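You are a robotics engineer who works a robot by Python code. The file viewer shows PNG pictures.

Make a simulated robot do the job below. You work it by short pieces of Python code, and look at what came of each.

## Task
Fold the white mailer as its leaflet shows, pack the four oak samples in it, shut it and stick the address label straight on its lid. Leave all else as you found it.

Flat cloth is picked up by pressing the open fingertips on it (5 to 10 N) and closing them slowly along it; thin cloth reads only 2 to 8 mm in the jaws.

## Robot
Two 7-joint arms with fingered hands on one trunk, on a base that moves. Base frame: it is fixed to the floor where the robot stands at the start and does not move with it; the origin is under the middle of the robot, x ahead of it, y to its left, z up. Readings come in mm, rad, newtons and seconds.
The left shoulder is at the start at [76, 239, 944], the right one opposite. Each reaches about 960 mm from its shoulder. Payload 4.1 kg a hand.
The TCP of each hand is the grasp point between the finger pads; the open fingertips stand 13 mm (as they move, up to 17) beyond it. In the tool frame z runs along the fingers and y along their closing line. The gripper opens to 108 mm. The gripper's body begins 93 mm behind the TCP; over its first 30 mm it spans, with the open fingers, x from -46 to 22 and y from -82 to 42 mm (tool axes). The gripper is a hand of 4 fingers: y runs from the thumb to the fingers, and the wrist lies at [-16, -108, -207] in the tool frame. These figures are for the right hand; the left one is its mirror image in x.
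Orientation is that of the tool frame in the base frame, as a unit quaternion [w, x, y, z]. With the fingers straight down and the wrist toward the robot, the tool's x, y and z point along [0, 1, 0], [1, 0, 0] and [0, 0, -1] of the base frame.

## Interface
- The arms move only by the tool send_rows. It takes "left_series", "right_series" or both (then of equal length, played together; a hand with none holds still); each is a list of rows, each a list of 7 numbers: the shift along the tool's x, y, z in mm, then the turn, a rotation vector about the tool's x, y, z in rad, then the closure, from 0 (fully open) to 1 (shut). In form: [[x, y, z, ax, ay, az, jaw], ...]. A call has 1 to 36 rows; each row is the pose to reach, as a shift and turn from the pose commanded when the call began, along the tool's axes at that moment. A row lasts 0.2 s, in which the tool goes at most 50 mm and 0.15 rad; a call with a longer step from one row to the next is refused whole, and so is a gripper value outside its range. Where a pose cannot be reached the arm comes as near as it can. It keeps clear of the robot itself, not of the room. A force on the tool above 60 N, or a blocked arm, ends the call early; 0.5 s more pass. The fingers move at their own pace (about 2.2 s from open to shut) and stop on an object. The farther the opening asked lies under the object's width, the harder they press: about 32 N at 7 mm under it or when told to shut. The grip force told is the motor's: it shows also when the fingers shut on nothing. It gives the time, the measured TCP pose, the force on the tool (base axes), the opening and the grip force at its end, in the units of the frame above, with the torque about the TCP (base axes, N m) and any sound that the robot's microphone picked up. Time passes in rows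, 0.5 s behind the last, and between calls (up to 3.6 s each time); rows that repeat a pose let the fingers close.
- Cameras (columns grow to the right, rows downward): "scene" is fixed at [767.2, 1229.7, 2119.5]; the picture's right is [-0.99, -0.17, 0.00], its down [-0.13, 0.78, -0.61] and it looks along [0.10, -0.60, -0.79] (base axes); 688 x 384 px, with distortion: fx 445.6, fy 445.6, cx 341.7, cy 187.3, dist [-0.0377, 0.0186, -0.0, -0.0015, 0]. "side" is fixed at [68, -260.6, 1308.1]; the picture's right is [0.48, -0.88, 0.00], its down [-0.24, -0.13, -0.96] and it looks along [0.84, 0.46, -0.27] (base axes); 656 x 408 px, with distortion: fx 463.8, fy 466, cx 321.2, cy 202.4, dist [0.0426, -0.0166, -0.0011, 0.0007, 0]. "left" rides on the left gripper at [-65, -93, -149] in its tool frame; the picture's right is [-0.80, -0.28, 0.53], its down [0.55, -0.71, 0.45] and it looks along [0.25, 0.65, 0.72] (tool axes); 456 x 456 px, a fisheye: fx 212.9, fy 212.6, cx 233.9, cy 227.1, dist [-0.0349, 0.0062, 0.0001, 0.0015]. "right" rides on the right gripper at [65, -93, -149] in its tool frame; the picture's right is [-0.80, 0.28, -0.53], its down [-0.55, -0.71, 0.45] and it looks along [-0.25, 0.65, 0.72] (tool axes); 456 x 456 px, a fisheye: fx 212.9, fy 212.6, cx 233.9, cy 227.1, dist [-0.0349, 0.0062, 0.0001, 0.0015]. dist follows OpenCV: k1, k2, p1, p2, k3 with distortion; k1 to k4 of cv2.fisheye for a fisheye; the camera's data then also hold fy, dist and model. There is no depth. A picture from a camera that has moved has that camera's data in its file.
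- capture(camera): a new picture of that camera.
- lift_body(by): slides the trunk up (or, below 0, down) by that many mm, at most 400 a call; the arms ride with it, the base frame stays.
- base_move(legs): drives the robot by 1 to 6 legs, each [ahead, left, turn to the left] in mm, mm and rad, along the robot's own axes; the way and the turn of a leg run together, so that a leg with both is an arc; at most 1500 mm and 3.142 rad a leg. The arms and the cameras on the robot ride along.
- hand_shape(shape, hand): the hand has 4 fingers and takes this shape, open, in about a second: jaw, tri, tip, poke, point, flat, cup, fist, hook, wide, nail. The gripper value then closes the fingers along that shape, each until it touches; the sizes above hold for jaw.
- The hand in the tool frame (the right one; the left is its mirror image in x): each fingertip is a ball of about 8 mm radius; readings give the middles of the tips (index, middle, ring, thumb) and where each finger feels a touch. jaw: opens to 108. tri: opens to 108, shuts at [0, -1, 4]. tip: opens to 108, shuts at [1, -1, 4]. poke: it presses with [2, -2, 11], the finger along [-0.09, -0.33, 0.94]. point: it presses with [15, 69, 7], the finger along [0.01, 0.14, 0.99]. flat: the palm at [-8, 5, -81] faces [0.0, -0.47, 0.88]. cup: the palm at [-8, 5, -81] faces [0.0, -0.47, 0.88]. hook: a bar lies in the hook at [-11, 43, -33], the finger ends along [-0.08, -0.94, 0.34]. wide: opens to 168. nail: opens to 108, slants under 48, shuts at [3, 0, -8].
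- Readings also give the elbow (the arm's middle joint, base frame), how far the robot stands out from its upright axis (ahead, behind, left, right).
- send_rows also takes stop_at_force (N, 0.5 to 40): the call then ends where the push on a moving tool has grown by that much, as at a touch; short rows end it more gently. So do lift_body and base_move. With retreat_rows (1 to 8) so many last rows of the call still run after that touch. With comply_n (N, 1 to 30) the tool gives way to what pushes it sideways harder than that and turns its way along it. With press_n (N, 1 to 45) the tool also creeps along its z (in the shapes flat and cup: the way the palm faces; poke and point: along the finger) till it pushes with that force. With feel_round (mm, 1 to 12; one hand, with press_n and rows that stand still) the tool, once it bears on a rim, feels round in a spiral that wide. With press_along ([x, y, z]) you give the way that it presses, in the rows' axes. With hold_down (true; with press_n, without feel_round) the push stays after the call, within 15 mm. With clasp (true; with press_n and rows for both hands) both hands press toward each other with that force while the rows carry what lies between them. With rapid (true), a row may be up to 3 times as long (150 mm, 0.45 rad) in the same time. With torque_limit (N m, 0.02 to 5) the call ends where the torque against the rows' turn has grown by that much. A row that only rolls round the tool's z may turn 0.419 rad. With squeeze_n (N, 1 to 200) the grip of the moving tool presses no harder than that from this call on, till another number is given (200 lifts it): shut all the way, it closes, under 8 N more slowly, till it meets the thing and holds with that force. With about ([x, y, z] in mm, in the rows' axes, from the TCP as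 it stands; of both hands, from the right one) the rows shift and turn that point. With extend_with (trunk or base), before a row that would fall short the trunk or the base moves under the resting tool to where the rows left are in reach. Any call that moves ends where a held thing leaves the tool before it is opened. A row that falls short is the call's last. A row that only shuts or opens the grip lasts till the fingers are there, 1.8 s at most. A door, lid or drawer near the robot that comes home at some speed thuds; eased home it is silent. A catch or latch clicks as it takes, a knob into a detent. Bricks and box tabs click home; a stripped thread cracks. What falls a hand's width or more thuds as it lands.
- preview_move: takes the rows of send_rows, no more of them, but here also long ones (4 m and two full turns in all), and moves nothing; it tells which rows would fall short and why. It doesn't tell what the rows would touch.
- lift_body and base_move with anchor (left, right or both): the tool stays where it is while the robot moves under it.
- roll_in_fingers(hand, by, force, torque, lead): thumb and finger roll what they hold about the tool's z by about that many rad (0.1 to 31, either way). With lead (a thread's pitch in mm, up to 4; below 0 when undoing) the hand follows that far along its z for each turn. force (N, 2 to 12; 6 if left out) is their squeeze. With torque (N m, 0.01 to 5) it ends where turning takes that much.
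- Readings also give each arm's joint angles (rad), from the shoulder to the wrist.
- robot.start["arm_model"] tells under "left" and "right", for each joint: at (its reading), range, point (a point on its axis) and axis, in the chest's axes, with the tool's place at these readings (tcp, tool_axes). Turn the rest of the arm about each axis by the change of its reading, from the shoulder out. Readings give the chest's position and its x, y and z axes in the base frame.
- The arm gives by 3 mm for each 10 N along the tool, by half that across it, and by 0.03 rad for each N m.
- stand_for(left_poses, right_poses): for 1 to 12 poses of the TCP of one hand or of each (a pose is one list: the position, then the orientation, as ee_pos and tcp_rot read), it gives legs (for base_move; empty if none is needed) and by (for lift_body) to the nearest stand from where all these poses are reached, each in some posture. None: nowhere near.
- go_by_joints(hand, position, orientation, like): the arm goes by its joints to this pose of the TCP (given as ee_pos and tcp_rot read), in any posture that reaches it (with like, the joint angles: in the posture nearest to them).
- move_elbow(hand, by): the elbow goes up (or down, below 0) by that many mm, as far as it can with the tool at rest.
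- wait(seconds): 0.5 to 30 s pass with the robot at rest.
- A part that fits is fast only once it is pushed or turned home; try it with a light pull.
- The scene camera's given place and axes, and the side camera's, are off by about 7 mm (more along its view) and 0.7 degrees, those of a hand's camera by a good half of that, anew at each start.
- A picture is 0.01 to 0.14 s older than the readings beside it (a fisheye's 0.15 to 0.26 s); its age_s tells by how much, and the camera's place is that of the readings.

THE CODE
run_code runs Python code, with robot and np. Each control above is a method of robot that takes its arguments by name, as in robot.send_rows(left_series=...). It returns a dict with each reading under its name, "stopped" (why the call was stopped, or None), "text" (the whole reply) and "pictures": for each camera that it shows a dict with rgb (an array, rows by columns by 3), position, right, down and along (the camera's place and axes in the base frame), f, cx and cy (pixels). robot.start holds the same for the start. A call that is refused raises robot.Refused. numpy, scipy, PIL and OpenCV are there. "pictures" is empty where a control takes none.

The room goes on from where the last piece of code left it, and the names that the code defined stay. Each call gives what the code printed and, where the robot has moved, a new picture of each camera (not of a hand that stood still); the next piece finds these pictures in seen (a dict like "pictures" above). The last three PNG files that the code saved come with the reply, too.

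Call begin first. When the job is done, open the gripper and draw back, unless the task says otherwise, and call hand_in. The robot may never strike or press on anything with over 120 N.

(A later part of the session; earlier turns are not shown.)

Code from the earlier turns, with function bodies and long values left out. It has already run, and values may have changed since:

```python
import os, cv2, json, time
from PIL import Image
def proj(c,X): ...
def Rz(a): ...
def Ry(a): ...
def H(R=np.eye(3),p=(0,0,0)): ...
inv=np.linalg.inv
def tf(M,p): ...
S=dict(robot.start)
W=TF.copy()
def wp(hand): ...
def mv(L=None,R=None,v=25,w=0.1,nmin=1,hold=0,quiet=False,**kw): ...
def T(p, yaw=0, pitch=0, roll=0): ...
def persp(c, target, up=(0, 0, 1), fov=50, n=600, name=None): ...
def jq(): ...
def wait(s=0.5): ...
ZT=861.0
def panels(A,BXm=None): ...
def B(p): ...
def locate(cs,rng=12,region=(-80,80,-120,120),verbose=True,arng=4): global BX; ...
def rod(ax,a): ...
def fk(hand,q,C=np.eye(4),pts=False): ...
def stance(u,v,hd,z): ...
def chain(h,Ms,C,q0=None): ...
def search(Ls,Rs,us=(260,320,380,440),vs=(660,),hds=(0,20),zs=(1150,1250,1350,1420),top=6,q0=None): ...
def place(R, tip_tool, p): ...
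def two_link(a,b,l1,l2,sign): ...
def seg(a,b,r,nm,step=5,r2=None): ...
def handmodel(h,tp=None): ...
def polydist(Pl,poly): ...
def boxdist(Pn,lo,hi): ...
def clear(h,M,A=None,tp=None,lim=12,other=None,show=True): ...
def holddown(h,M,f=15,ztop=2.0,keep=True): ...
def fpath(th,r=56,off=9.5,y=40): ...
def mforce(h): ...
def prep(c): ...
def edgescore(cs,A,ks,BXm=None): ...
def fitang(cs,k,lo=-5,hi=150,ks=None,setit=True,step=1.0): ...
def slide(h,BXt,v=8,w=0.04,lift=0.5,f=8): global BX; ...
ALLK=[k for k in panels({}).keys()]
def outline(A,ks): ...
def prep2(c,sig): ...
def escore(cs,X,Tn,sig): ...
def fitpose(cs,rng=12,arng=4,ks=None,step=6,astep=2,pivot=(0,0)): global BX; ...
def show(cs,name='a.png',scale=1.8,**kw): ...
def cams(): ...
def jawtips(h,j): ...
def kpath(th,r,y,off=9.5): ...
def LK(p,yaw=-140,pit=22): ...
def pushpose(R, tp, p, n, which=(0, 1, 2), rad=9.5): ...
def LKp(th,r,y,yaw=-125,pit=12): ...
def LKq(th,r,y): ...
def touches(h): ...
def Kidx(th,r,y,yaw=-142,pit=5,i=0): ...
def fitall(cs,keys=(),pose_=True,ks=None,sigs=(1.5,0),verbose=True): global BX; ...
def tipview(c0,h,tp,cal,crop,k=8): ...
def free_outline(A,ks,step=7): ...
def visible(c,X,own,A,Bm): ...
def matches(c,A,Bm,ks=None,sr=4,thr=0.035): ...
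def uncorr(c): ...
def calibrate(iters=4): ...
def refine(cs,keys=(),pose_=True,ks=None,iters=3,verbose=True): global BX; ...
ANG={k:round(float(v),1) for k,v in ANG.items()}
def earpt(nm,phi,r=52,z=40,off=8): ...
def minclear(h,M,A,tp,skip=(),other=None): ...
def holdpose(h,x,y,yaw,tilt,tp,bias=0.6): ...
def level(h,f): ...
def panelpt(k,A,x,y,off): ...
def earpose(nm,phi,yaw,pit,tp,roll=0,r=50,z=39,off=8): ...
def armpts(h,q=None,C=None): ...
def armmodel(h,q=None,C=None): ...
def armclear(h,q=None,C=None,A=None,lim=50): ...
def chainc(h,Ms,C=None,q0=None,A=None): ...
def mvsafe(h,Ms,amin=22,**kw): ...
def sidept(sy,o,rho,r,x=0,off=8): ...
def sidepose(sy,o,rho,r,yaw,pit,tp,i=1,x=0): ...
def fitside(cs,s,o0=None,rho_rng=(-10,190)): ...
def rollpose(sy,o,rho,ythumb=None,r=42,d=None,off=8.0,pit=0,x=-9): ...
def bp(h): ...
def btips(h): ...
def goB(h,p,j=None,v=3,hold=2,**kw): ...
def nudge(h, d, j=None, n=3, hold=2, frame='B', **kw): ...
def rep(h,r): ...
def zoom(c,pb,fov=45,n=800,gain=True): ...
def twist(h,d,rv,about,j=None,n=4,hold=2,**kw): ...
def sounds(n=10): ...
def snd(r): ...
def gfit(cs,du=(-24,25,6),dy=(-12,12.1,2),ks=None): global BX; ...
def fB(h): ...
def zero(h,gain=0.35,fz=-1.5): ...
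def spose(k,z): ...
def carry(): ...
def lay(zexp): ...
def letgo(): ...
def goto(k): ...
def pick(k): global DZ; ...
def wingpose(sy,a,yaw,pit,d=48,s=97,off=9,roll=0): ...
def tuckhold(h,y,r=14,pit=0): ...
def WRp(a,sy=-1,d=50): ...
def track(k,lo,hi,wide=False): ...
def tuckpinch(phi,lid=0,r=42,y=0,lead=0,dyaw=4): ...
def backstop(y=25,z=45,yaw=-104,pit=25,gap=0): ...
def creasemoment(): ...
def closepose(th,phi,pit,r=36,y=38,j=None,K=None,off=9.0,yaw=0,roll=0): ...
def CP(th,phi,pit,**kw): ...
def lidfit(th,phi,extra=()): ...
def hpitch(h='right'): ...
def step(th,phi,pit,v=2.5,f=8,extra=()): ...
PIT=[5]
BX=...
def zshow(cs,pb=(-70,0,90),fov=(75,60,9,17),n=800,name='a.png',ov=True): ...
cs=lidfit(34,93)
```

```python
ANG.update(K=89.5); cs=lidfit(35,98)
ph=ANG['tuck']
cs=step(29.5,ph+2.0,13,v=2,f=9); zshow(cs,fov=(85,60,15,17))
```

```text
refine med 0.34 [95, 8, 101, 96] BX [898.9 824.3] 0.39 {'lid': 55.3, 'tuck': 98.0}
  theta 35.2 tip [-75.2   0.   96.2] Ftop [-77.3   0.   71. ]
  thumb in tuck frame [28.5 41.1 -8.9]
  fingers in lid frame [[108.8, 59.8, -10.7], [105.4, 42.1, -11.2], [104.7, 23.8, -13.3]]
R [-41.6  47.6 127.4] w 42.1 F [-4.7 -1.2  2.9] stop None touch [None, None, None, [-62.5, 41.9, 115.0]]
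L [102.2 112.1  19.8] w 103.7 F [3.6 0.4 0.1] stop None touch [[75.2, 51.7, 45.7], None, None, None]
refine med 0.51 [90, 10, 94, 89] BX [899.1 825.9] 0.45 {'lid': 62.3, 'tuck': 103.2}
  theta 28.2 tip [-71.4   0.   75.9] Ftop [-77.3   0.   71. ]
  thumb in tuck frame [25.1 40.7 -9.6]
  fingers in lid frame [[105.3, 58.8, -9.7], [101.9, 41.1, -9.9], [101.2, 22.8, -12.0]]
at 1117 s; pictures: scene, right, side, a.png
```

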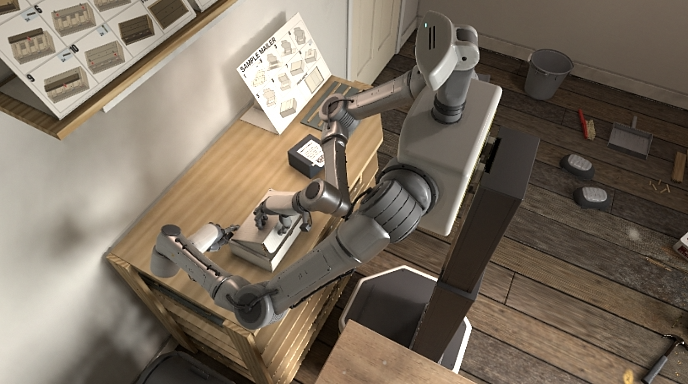

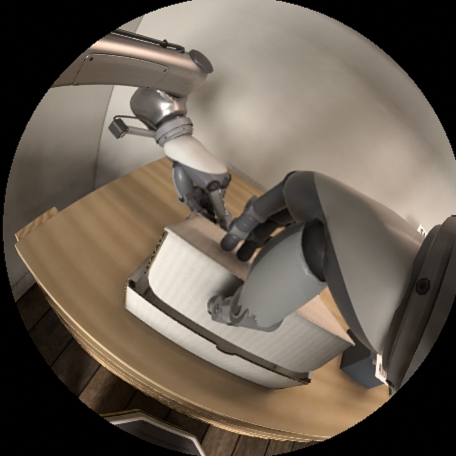

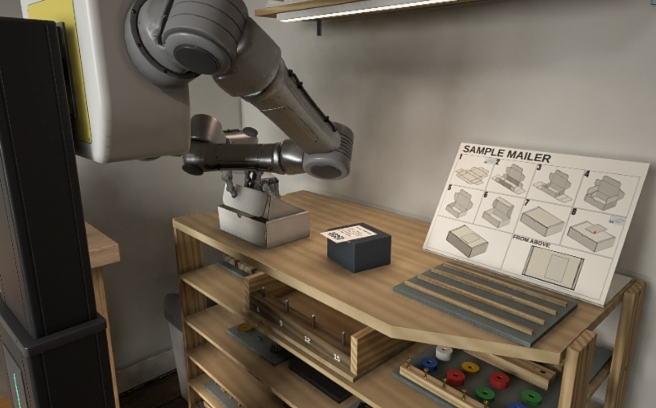

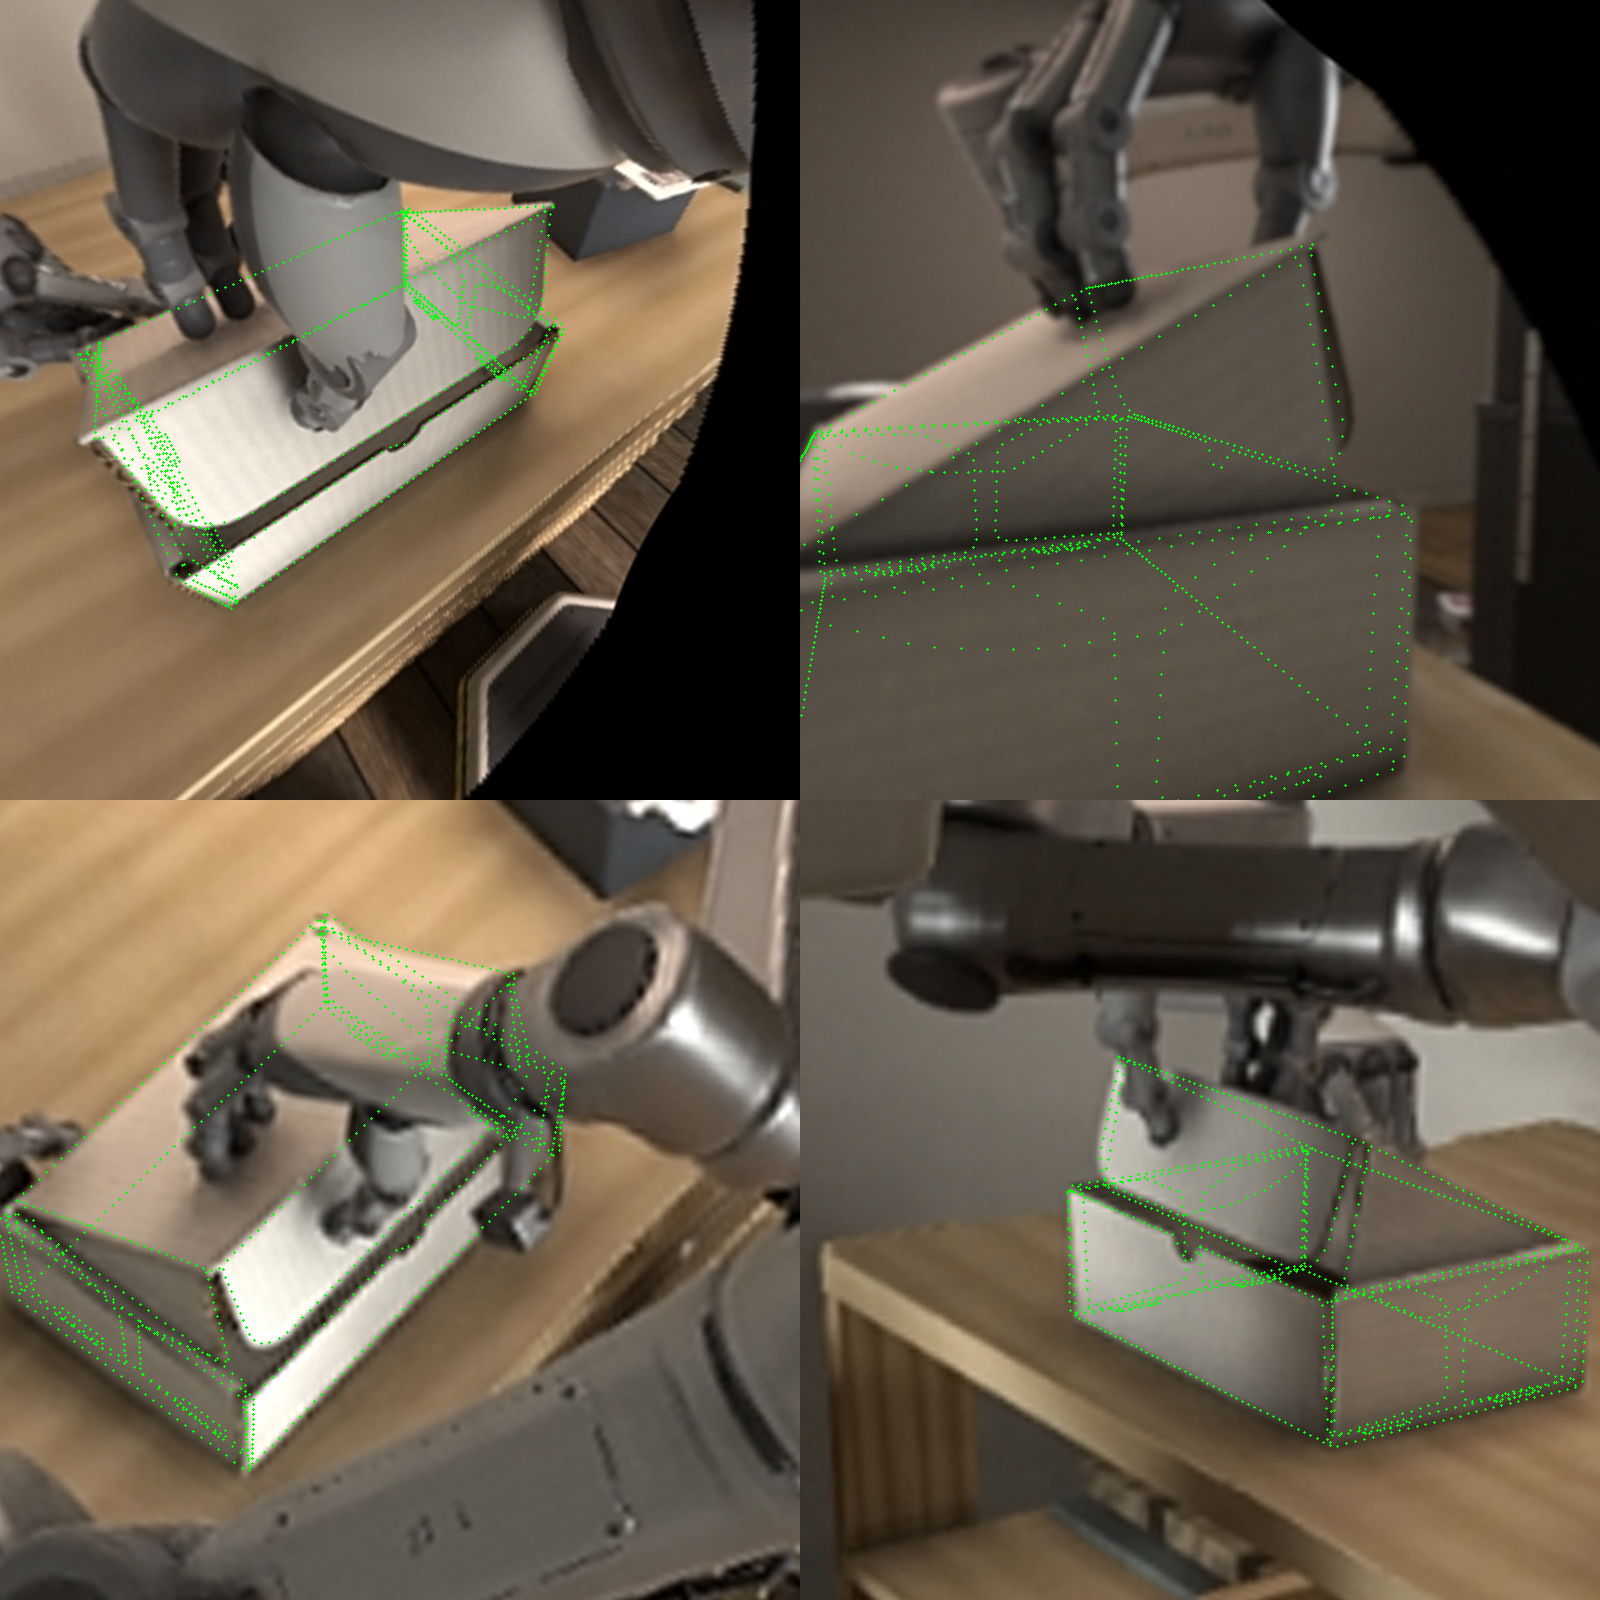

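```python
cs=step(23,101,16,v=2,f=5)
cs=step(18,99,19.5,v=2,f=5); zshow(cs,fov=(85,60,15,17))
```

```text
R [-46.2  45.6 117. ] w 42.2 F [-3.9  0.7  2.7] stop None touch [None, [-12.8, 38.7, 111.3], None, [-67.6, 39.6, 104.1]]
L [102.2 110.4  19.4] w 103.7 F [4.  0.9 0.2] stop None touch [[75.2, 49.8, 45.1], None, None, None]
refine med 0.47 [70, 11, 91, 62] BX [897.9 824.6] 0.17 {'lid': 69.4, 'tuck': 99.1}
  theta 21.1 tip [-75.5   0.   58.8] Ftop [-77.3   0.   71. ]
  thumb in tuck frame [20.6 40.3 -8.1]
  fingers in lid frame [[103.6, 59.5, -13.1], [99.7, 41.7, -14.2], [99.2, 23.6, -15.0]]
R [-48.   46.5 110. ] w 42.2 F [-3.5 -0.7  2.5] stop None touch [None, [-15.2, 38.4, 105.9], None, [-68.0, 40.1, 95.0]]
L [102.8 112.1  19.8] w 103.7 F [4.  0.3 0.3] stop None touch [[75.5, 50.4, 44.9], None, None, None]
refine med 0.4 [62, 11, 71, 58] BX [896.8 826. ] -0.09 {'lid': 72.5, 'tuck': 100.7}
  theta 18.0 tip [-72.8   0.   50.4] Ftop [-77.3   0.   71. ]
  thumb in tuck frame [20.2 38.5 -8.1]
  fingers in lid frame [[103.1, 57.8, -12.9], [99.8, 40.1, -12.9], [98.9, 21.8, -15.2]]
at 1122 s; pictures: scene, right, side, a.png
```

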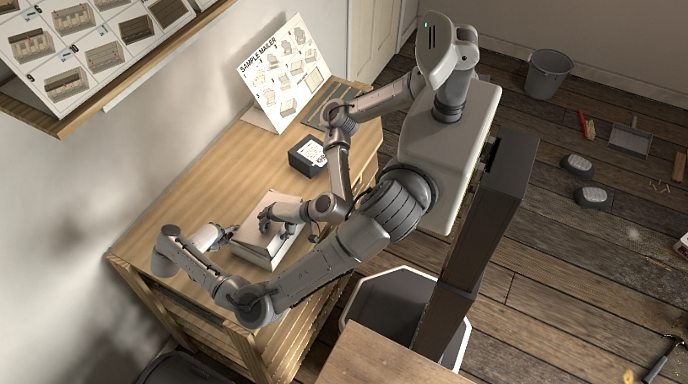

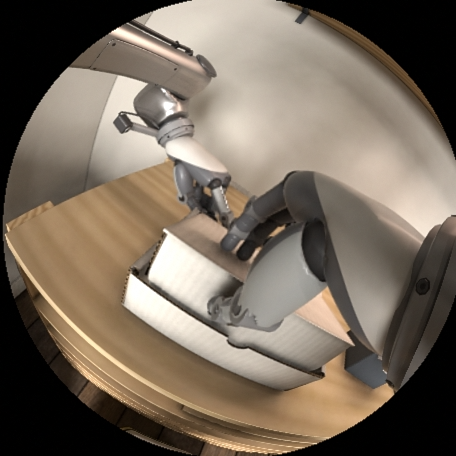

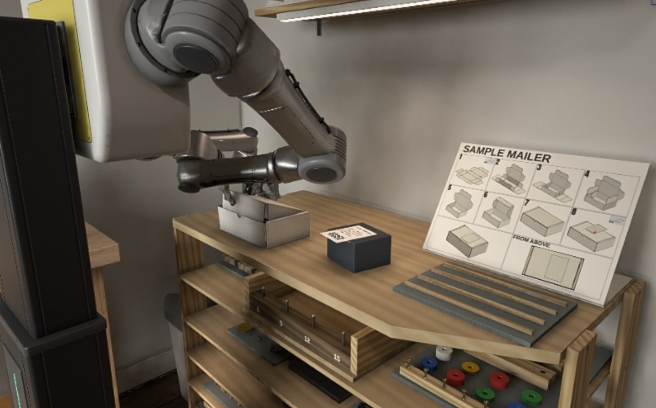

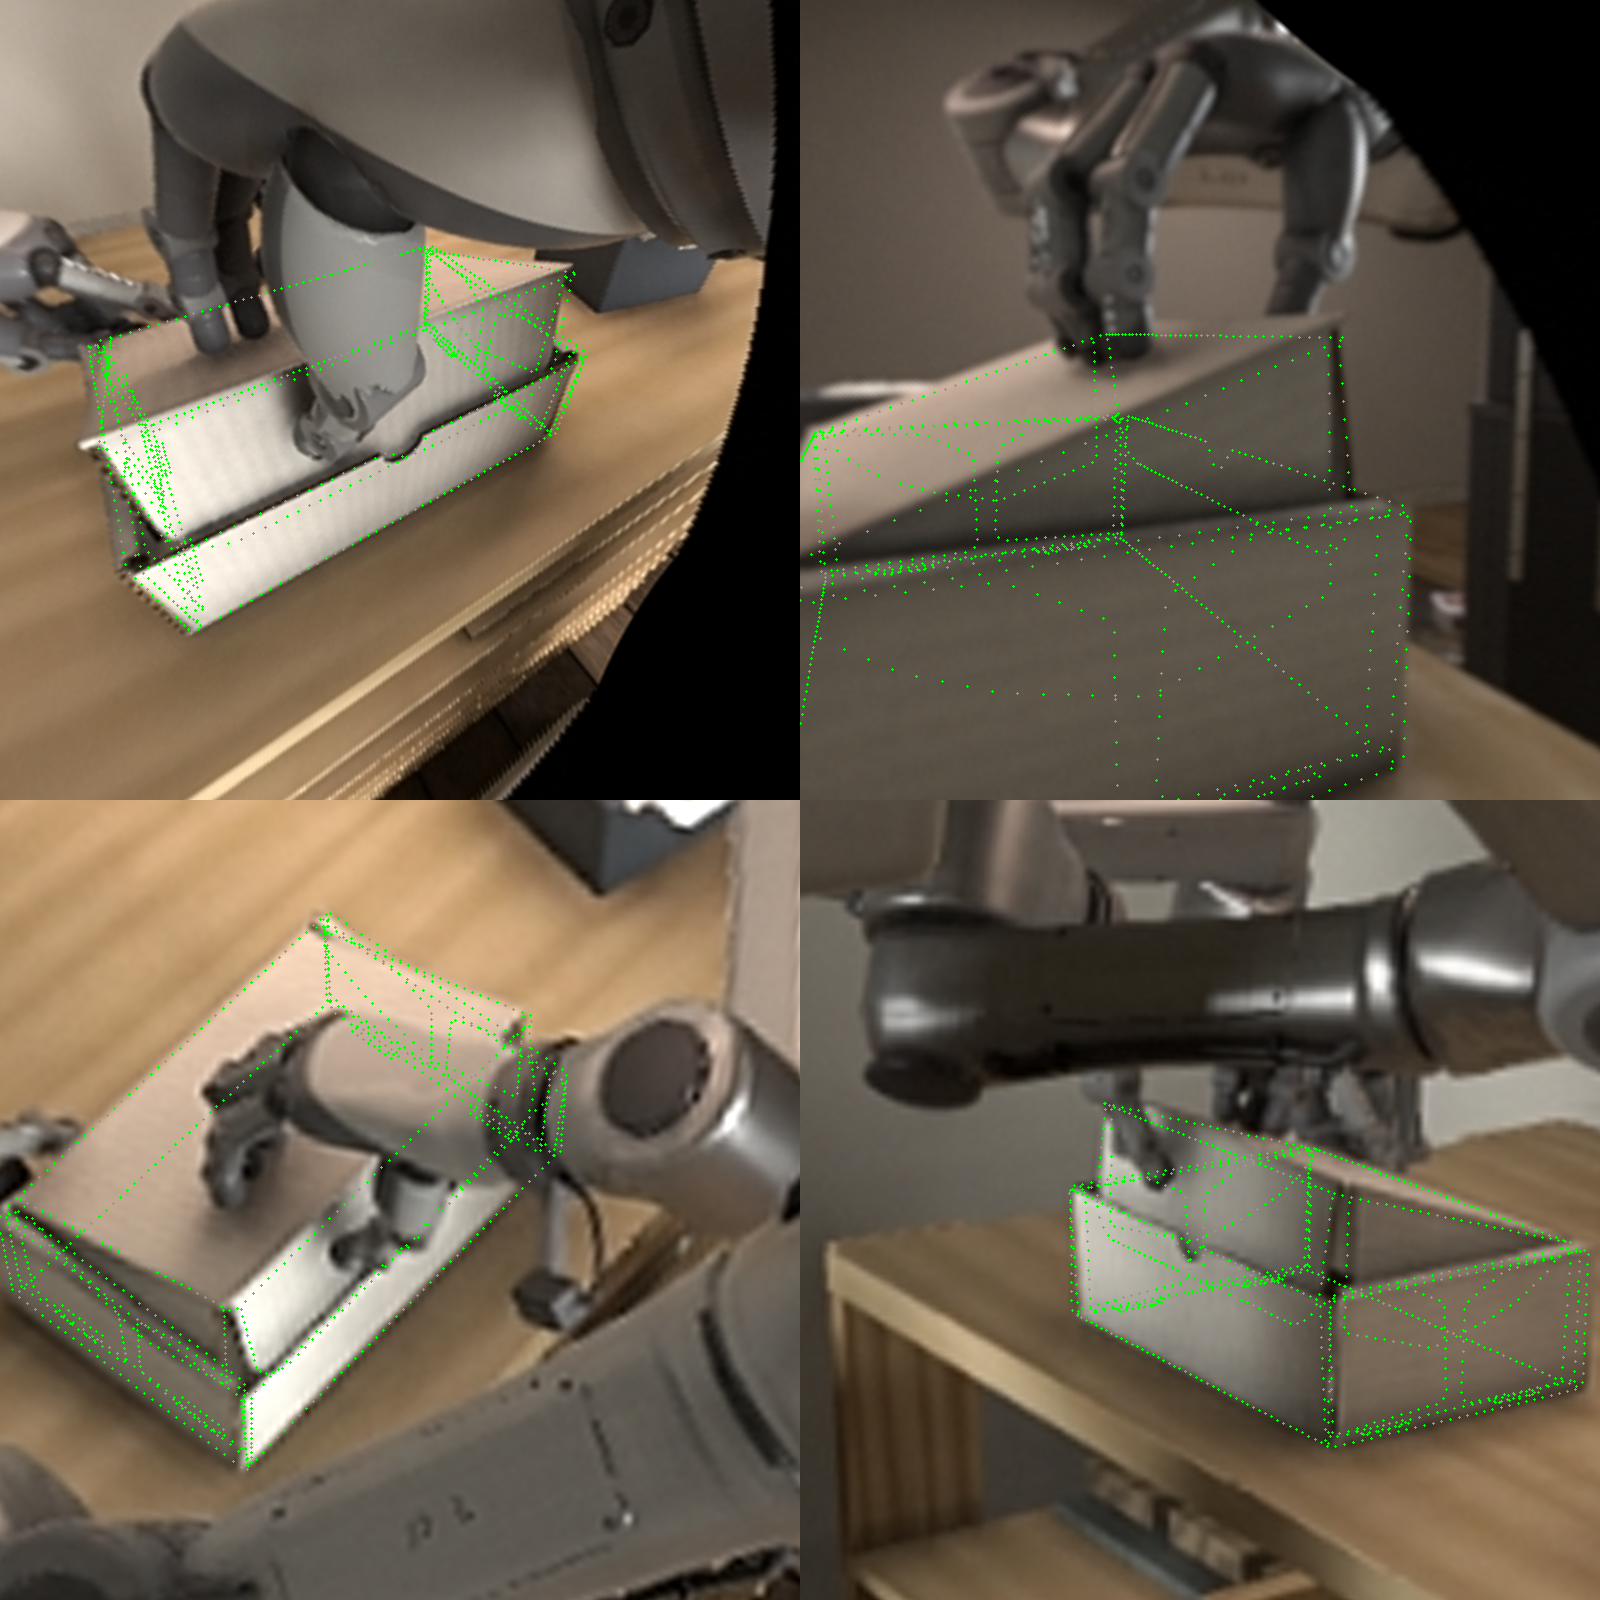

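```python
def fingpose(th,pit,s=100,y=40,off=10.5):
    A={'lid':180-ANG['K']-th}; tp=np.array(S['right_fingertips'])
    return BX@place(Ry(-np.radians(pit))@T([0,0,0],8,0,10)[:3,:3],tp[1],panelpt('lid',A,s,y,off))
print(btips('right')[1], tf(inv(BX)@fingpose(19,19.5),S['right_fingertips'])[1].round(1))
r=mv(R=[fingpose(17.5,12),fingpose(15,4),fingpose(10,0),fingpose(4,-2)],v=2.5,w=0.05,stop_at_force=8,hold=1,quiet=True); rep('right',r); rep('left',r)
cs=lidfit(4,90); zshow(cs,fov=(85,60,15,17))
```

```text
[-16.8  40.1 114.7] [-17.   40.  114.1]
R [-52.   45.7  96.8] w 42.5 F [-1.1  0.1  1.2] stop None touch [None, [-25.3, 38.6, 80.2], None, None]
L [102.8 111.1  19.6] w 103.7 F [ 0.3 -0.   0. ] stop None touch []
refine med 0.2 [69, 13, 87, 64] BX [895.3 824.2] 0.34 {'lid': 92.0, 'tuck': 85.3}
  theta -1.5 tip [-75.    0.    1.5] Ftop [-77.3   0.   71. ]
  thumb in tuck frame [-26.   43.  -10.2]
  fingers in lid frame [[96.1, 60.6, -23.1], [94.6, 42.2, -21.0], [91.8, 24.6, -21.7]]
at 1125 s; pictures: scene, right, side, a.png
```

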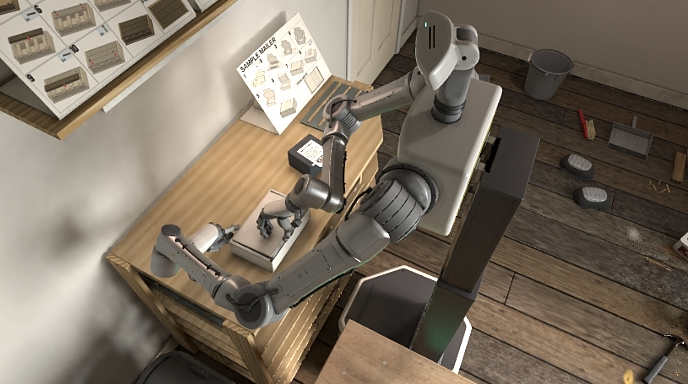

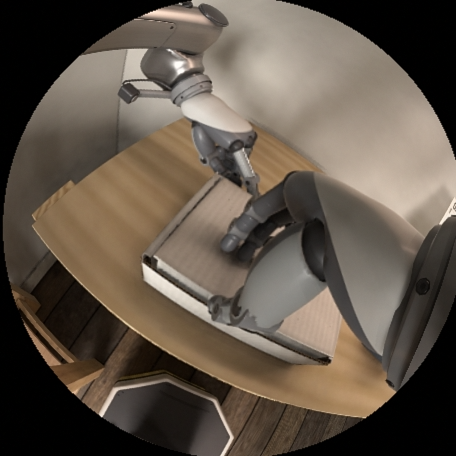

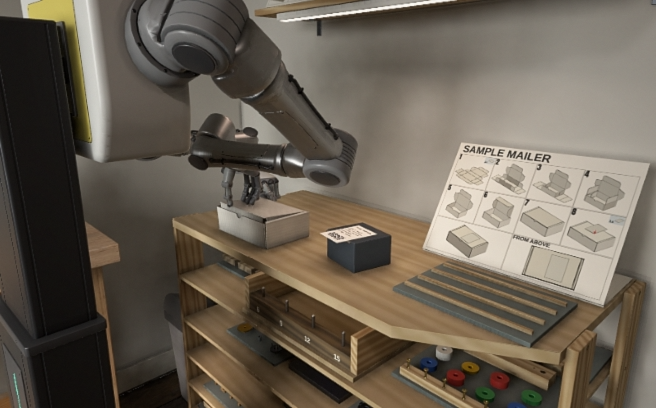

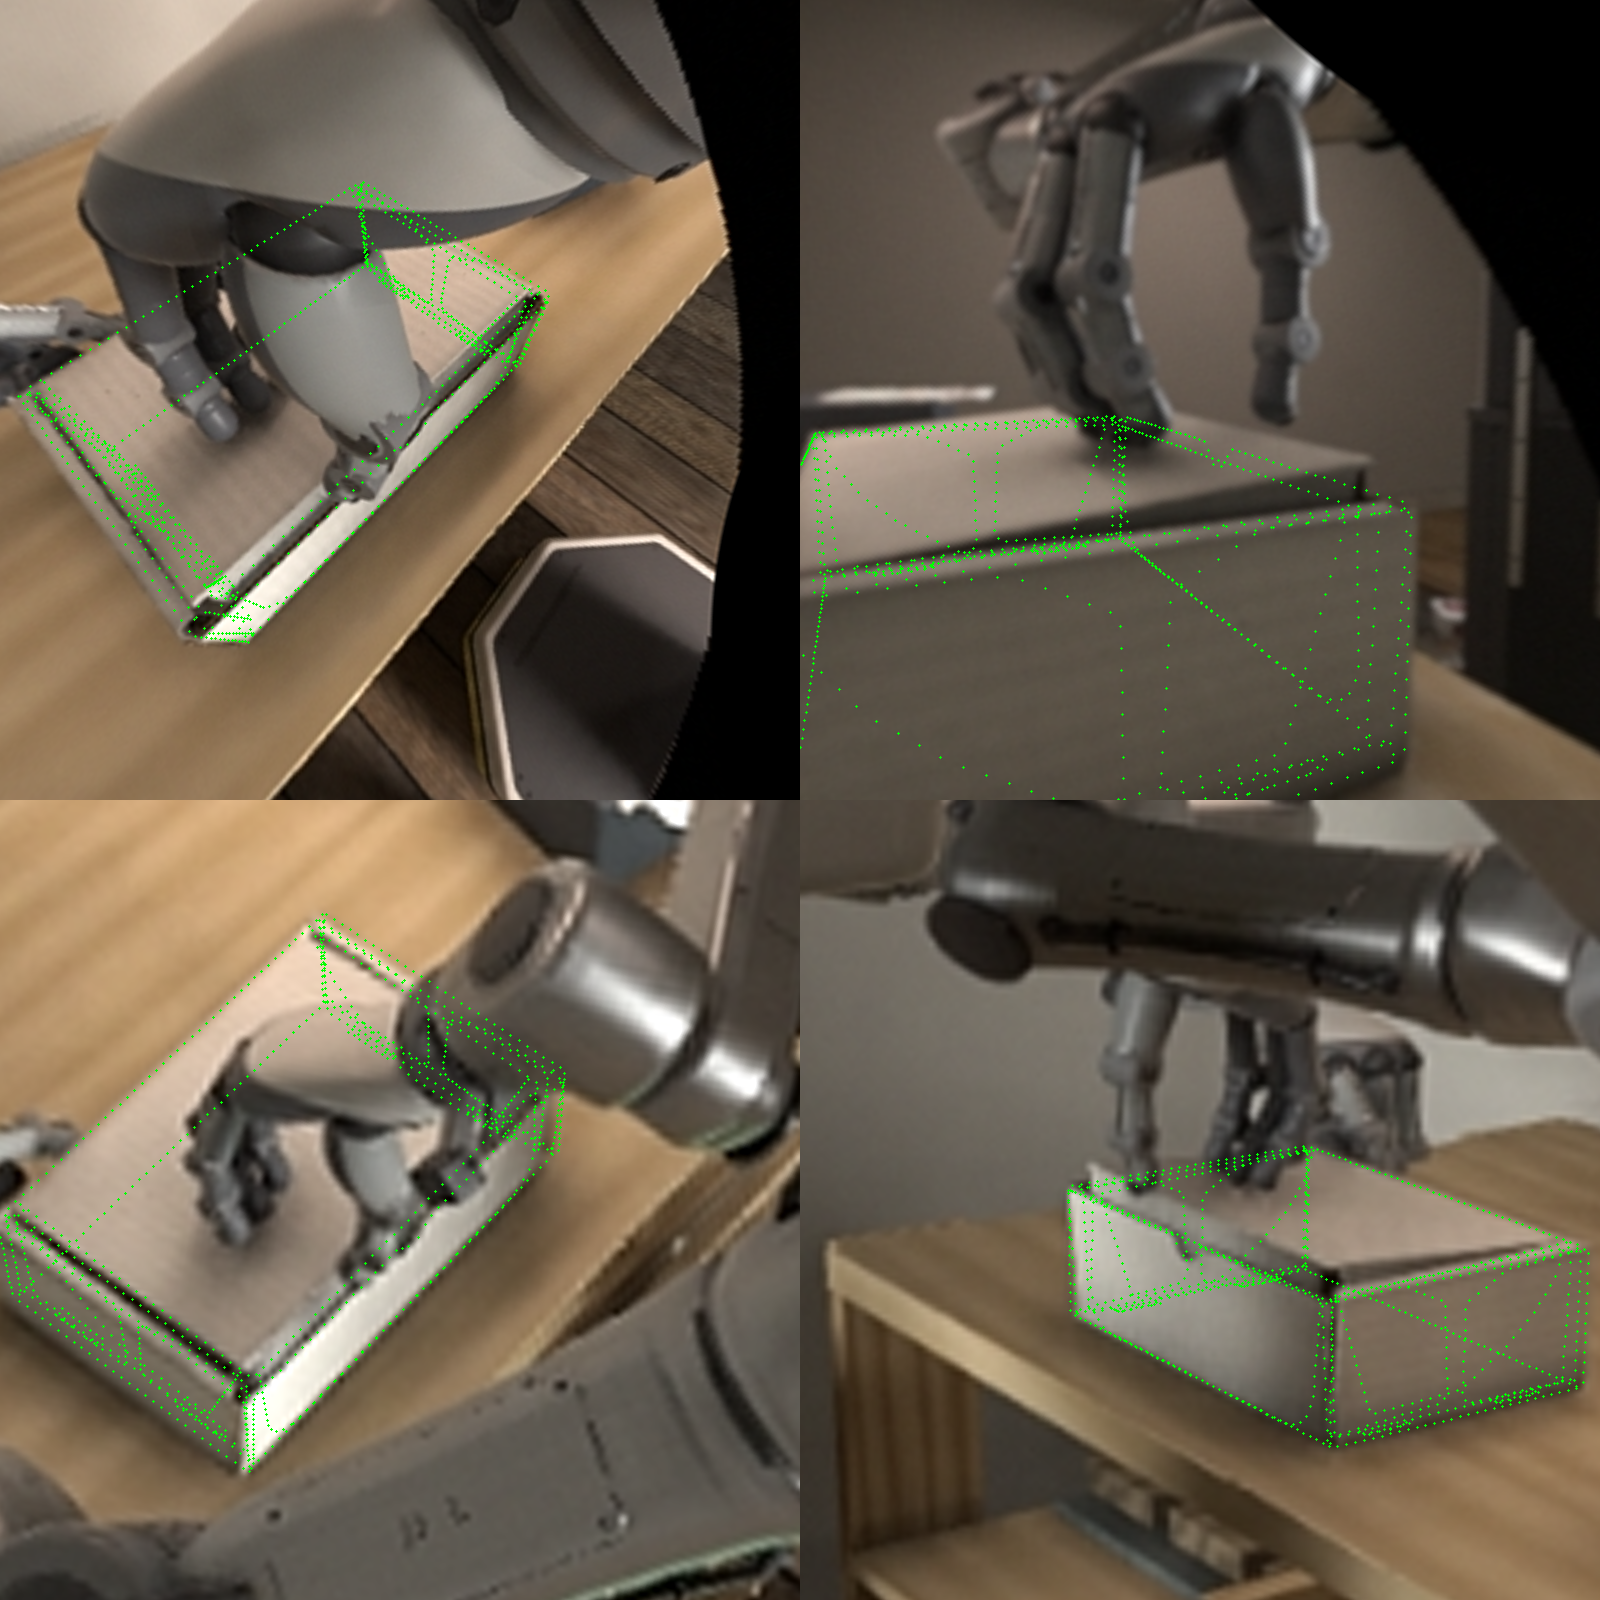

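```python
r=mv(R=[fingpose(2,-6),fingpose(-4,-6)],v=1.0,w=0.03,stop_at_force=6,quiet=True); rep('right',r); snd(r)
r=wait(3); print(S['right_mean force'],touches('right')); snd(r)
ANG.update(lid=91,tuck=88); cs=cams(); refine(cs,[]); zshow(cs,fov=(85,60,15,17),ov=False)
```

```text
R [-54.9  46.6  88.2] w 42.6 F [-0.9 -0.5  2.3] stop stopped in row 17 (right hand): the force on the tool changed by as much as was asked; the commanded pose now lies on the row's line, as far along as the tool got touch [None, [-28.9, 39.1, 69.9], None, None]
[-0.22, 0.75, 2.17] [None, array([-29.4,  36.8,  69.7]), None, None]
refine med 0.52 [43, 17, 63, 43] BX [896.8 825.6] 1.18 {}
at 1132 s; pictures: scene, right, side, a.png
```

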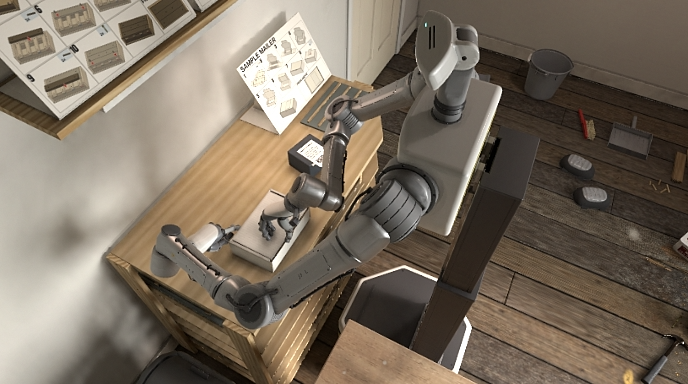

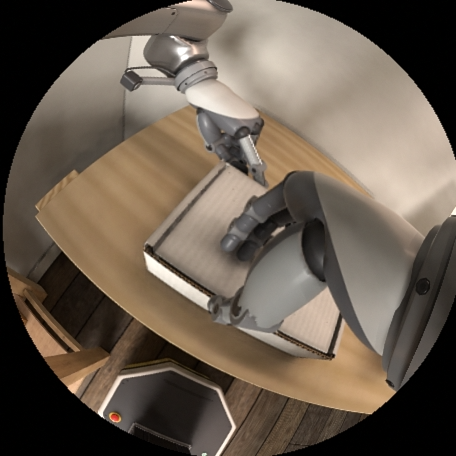

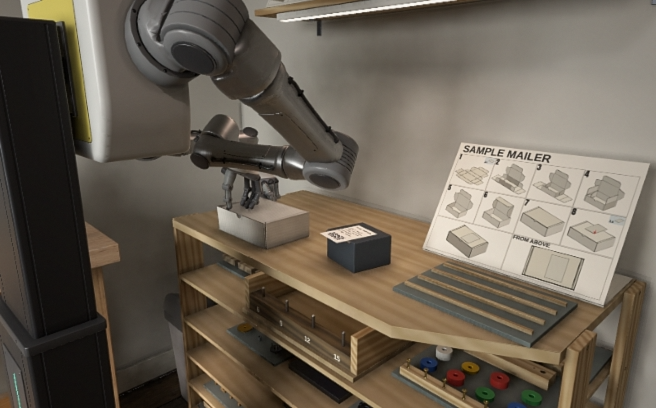

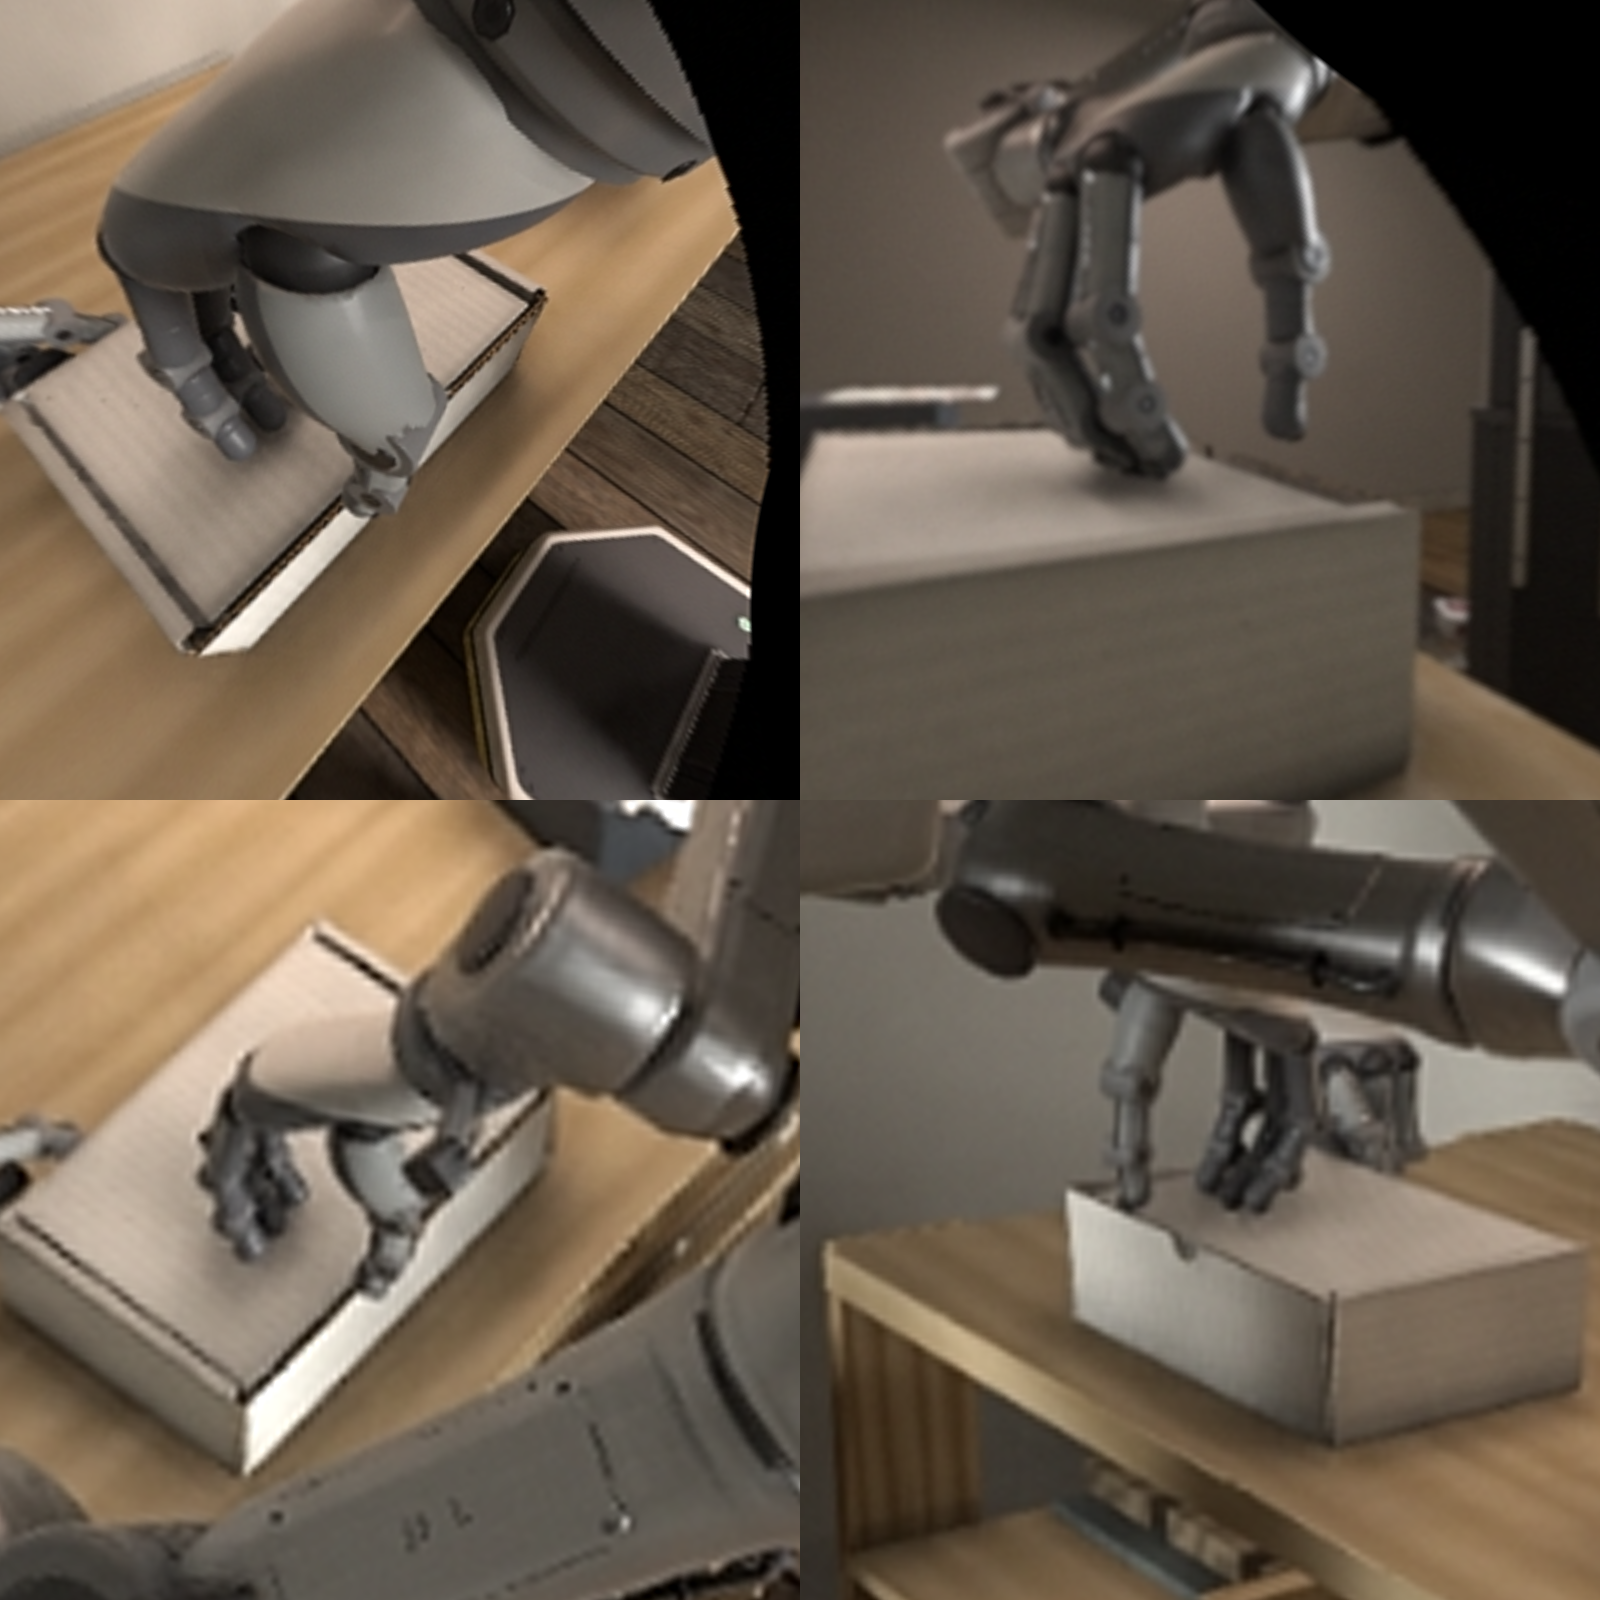

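```python
for i in range(2):
    r=wait(10); print(S['right_mean force'],touches('right')); snd(r)
for i in range(4):
    r=nudge('right',[0,0,3],n=3,hold=3); print('   mean',S['right_mean force']); snd(r)
cs=cams(); zshow(cs,fov=(85,60,15,17),ov=False)
```

```text
[0.05, 0.32, 2.13] [None, array([-31.7,  36.6,  69.2]), None, None]
[-0.41, 0.26, 2.18] [None, array([-29.3,  36.5,  69.2]), None, None]
R [-57.7  45.5  90.8] w 42.8 F [ 0.4 -0.4 -0.4] stop None touch []
   mean [0.04, -0.16, 0.21]
R [-56.8  45.1  92.9] w 42.8 F [0.3 0.5 0.3] stop None touch []
   mean [0.15, -0.14, 0.34]
R [-58.6  45.1  95.4] w 42.8 F [-0.1 -0.3  1. ] stop None touch []
   mean [0.29, 0.14, 0.41]
R [-57.7  44.8  99.8] w 42.8 F [-0.8  0.3  0.2] stop None touch []
   mean [-0.25, -0.32, -0.19]
at 1157 s; pictures: scene, right, side, a.png
```

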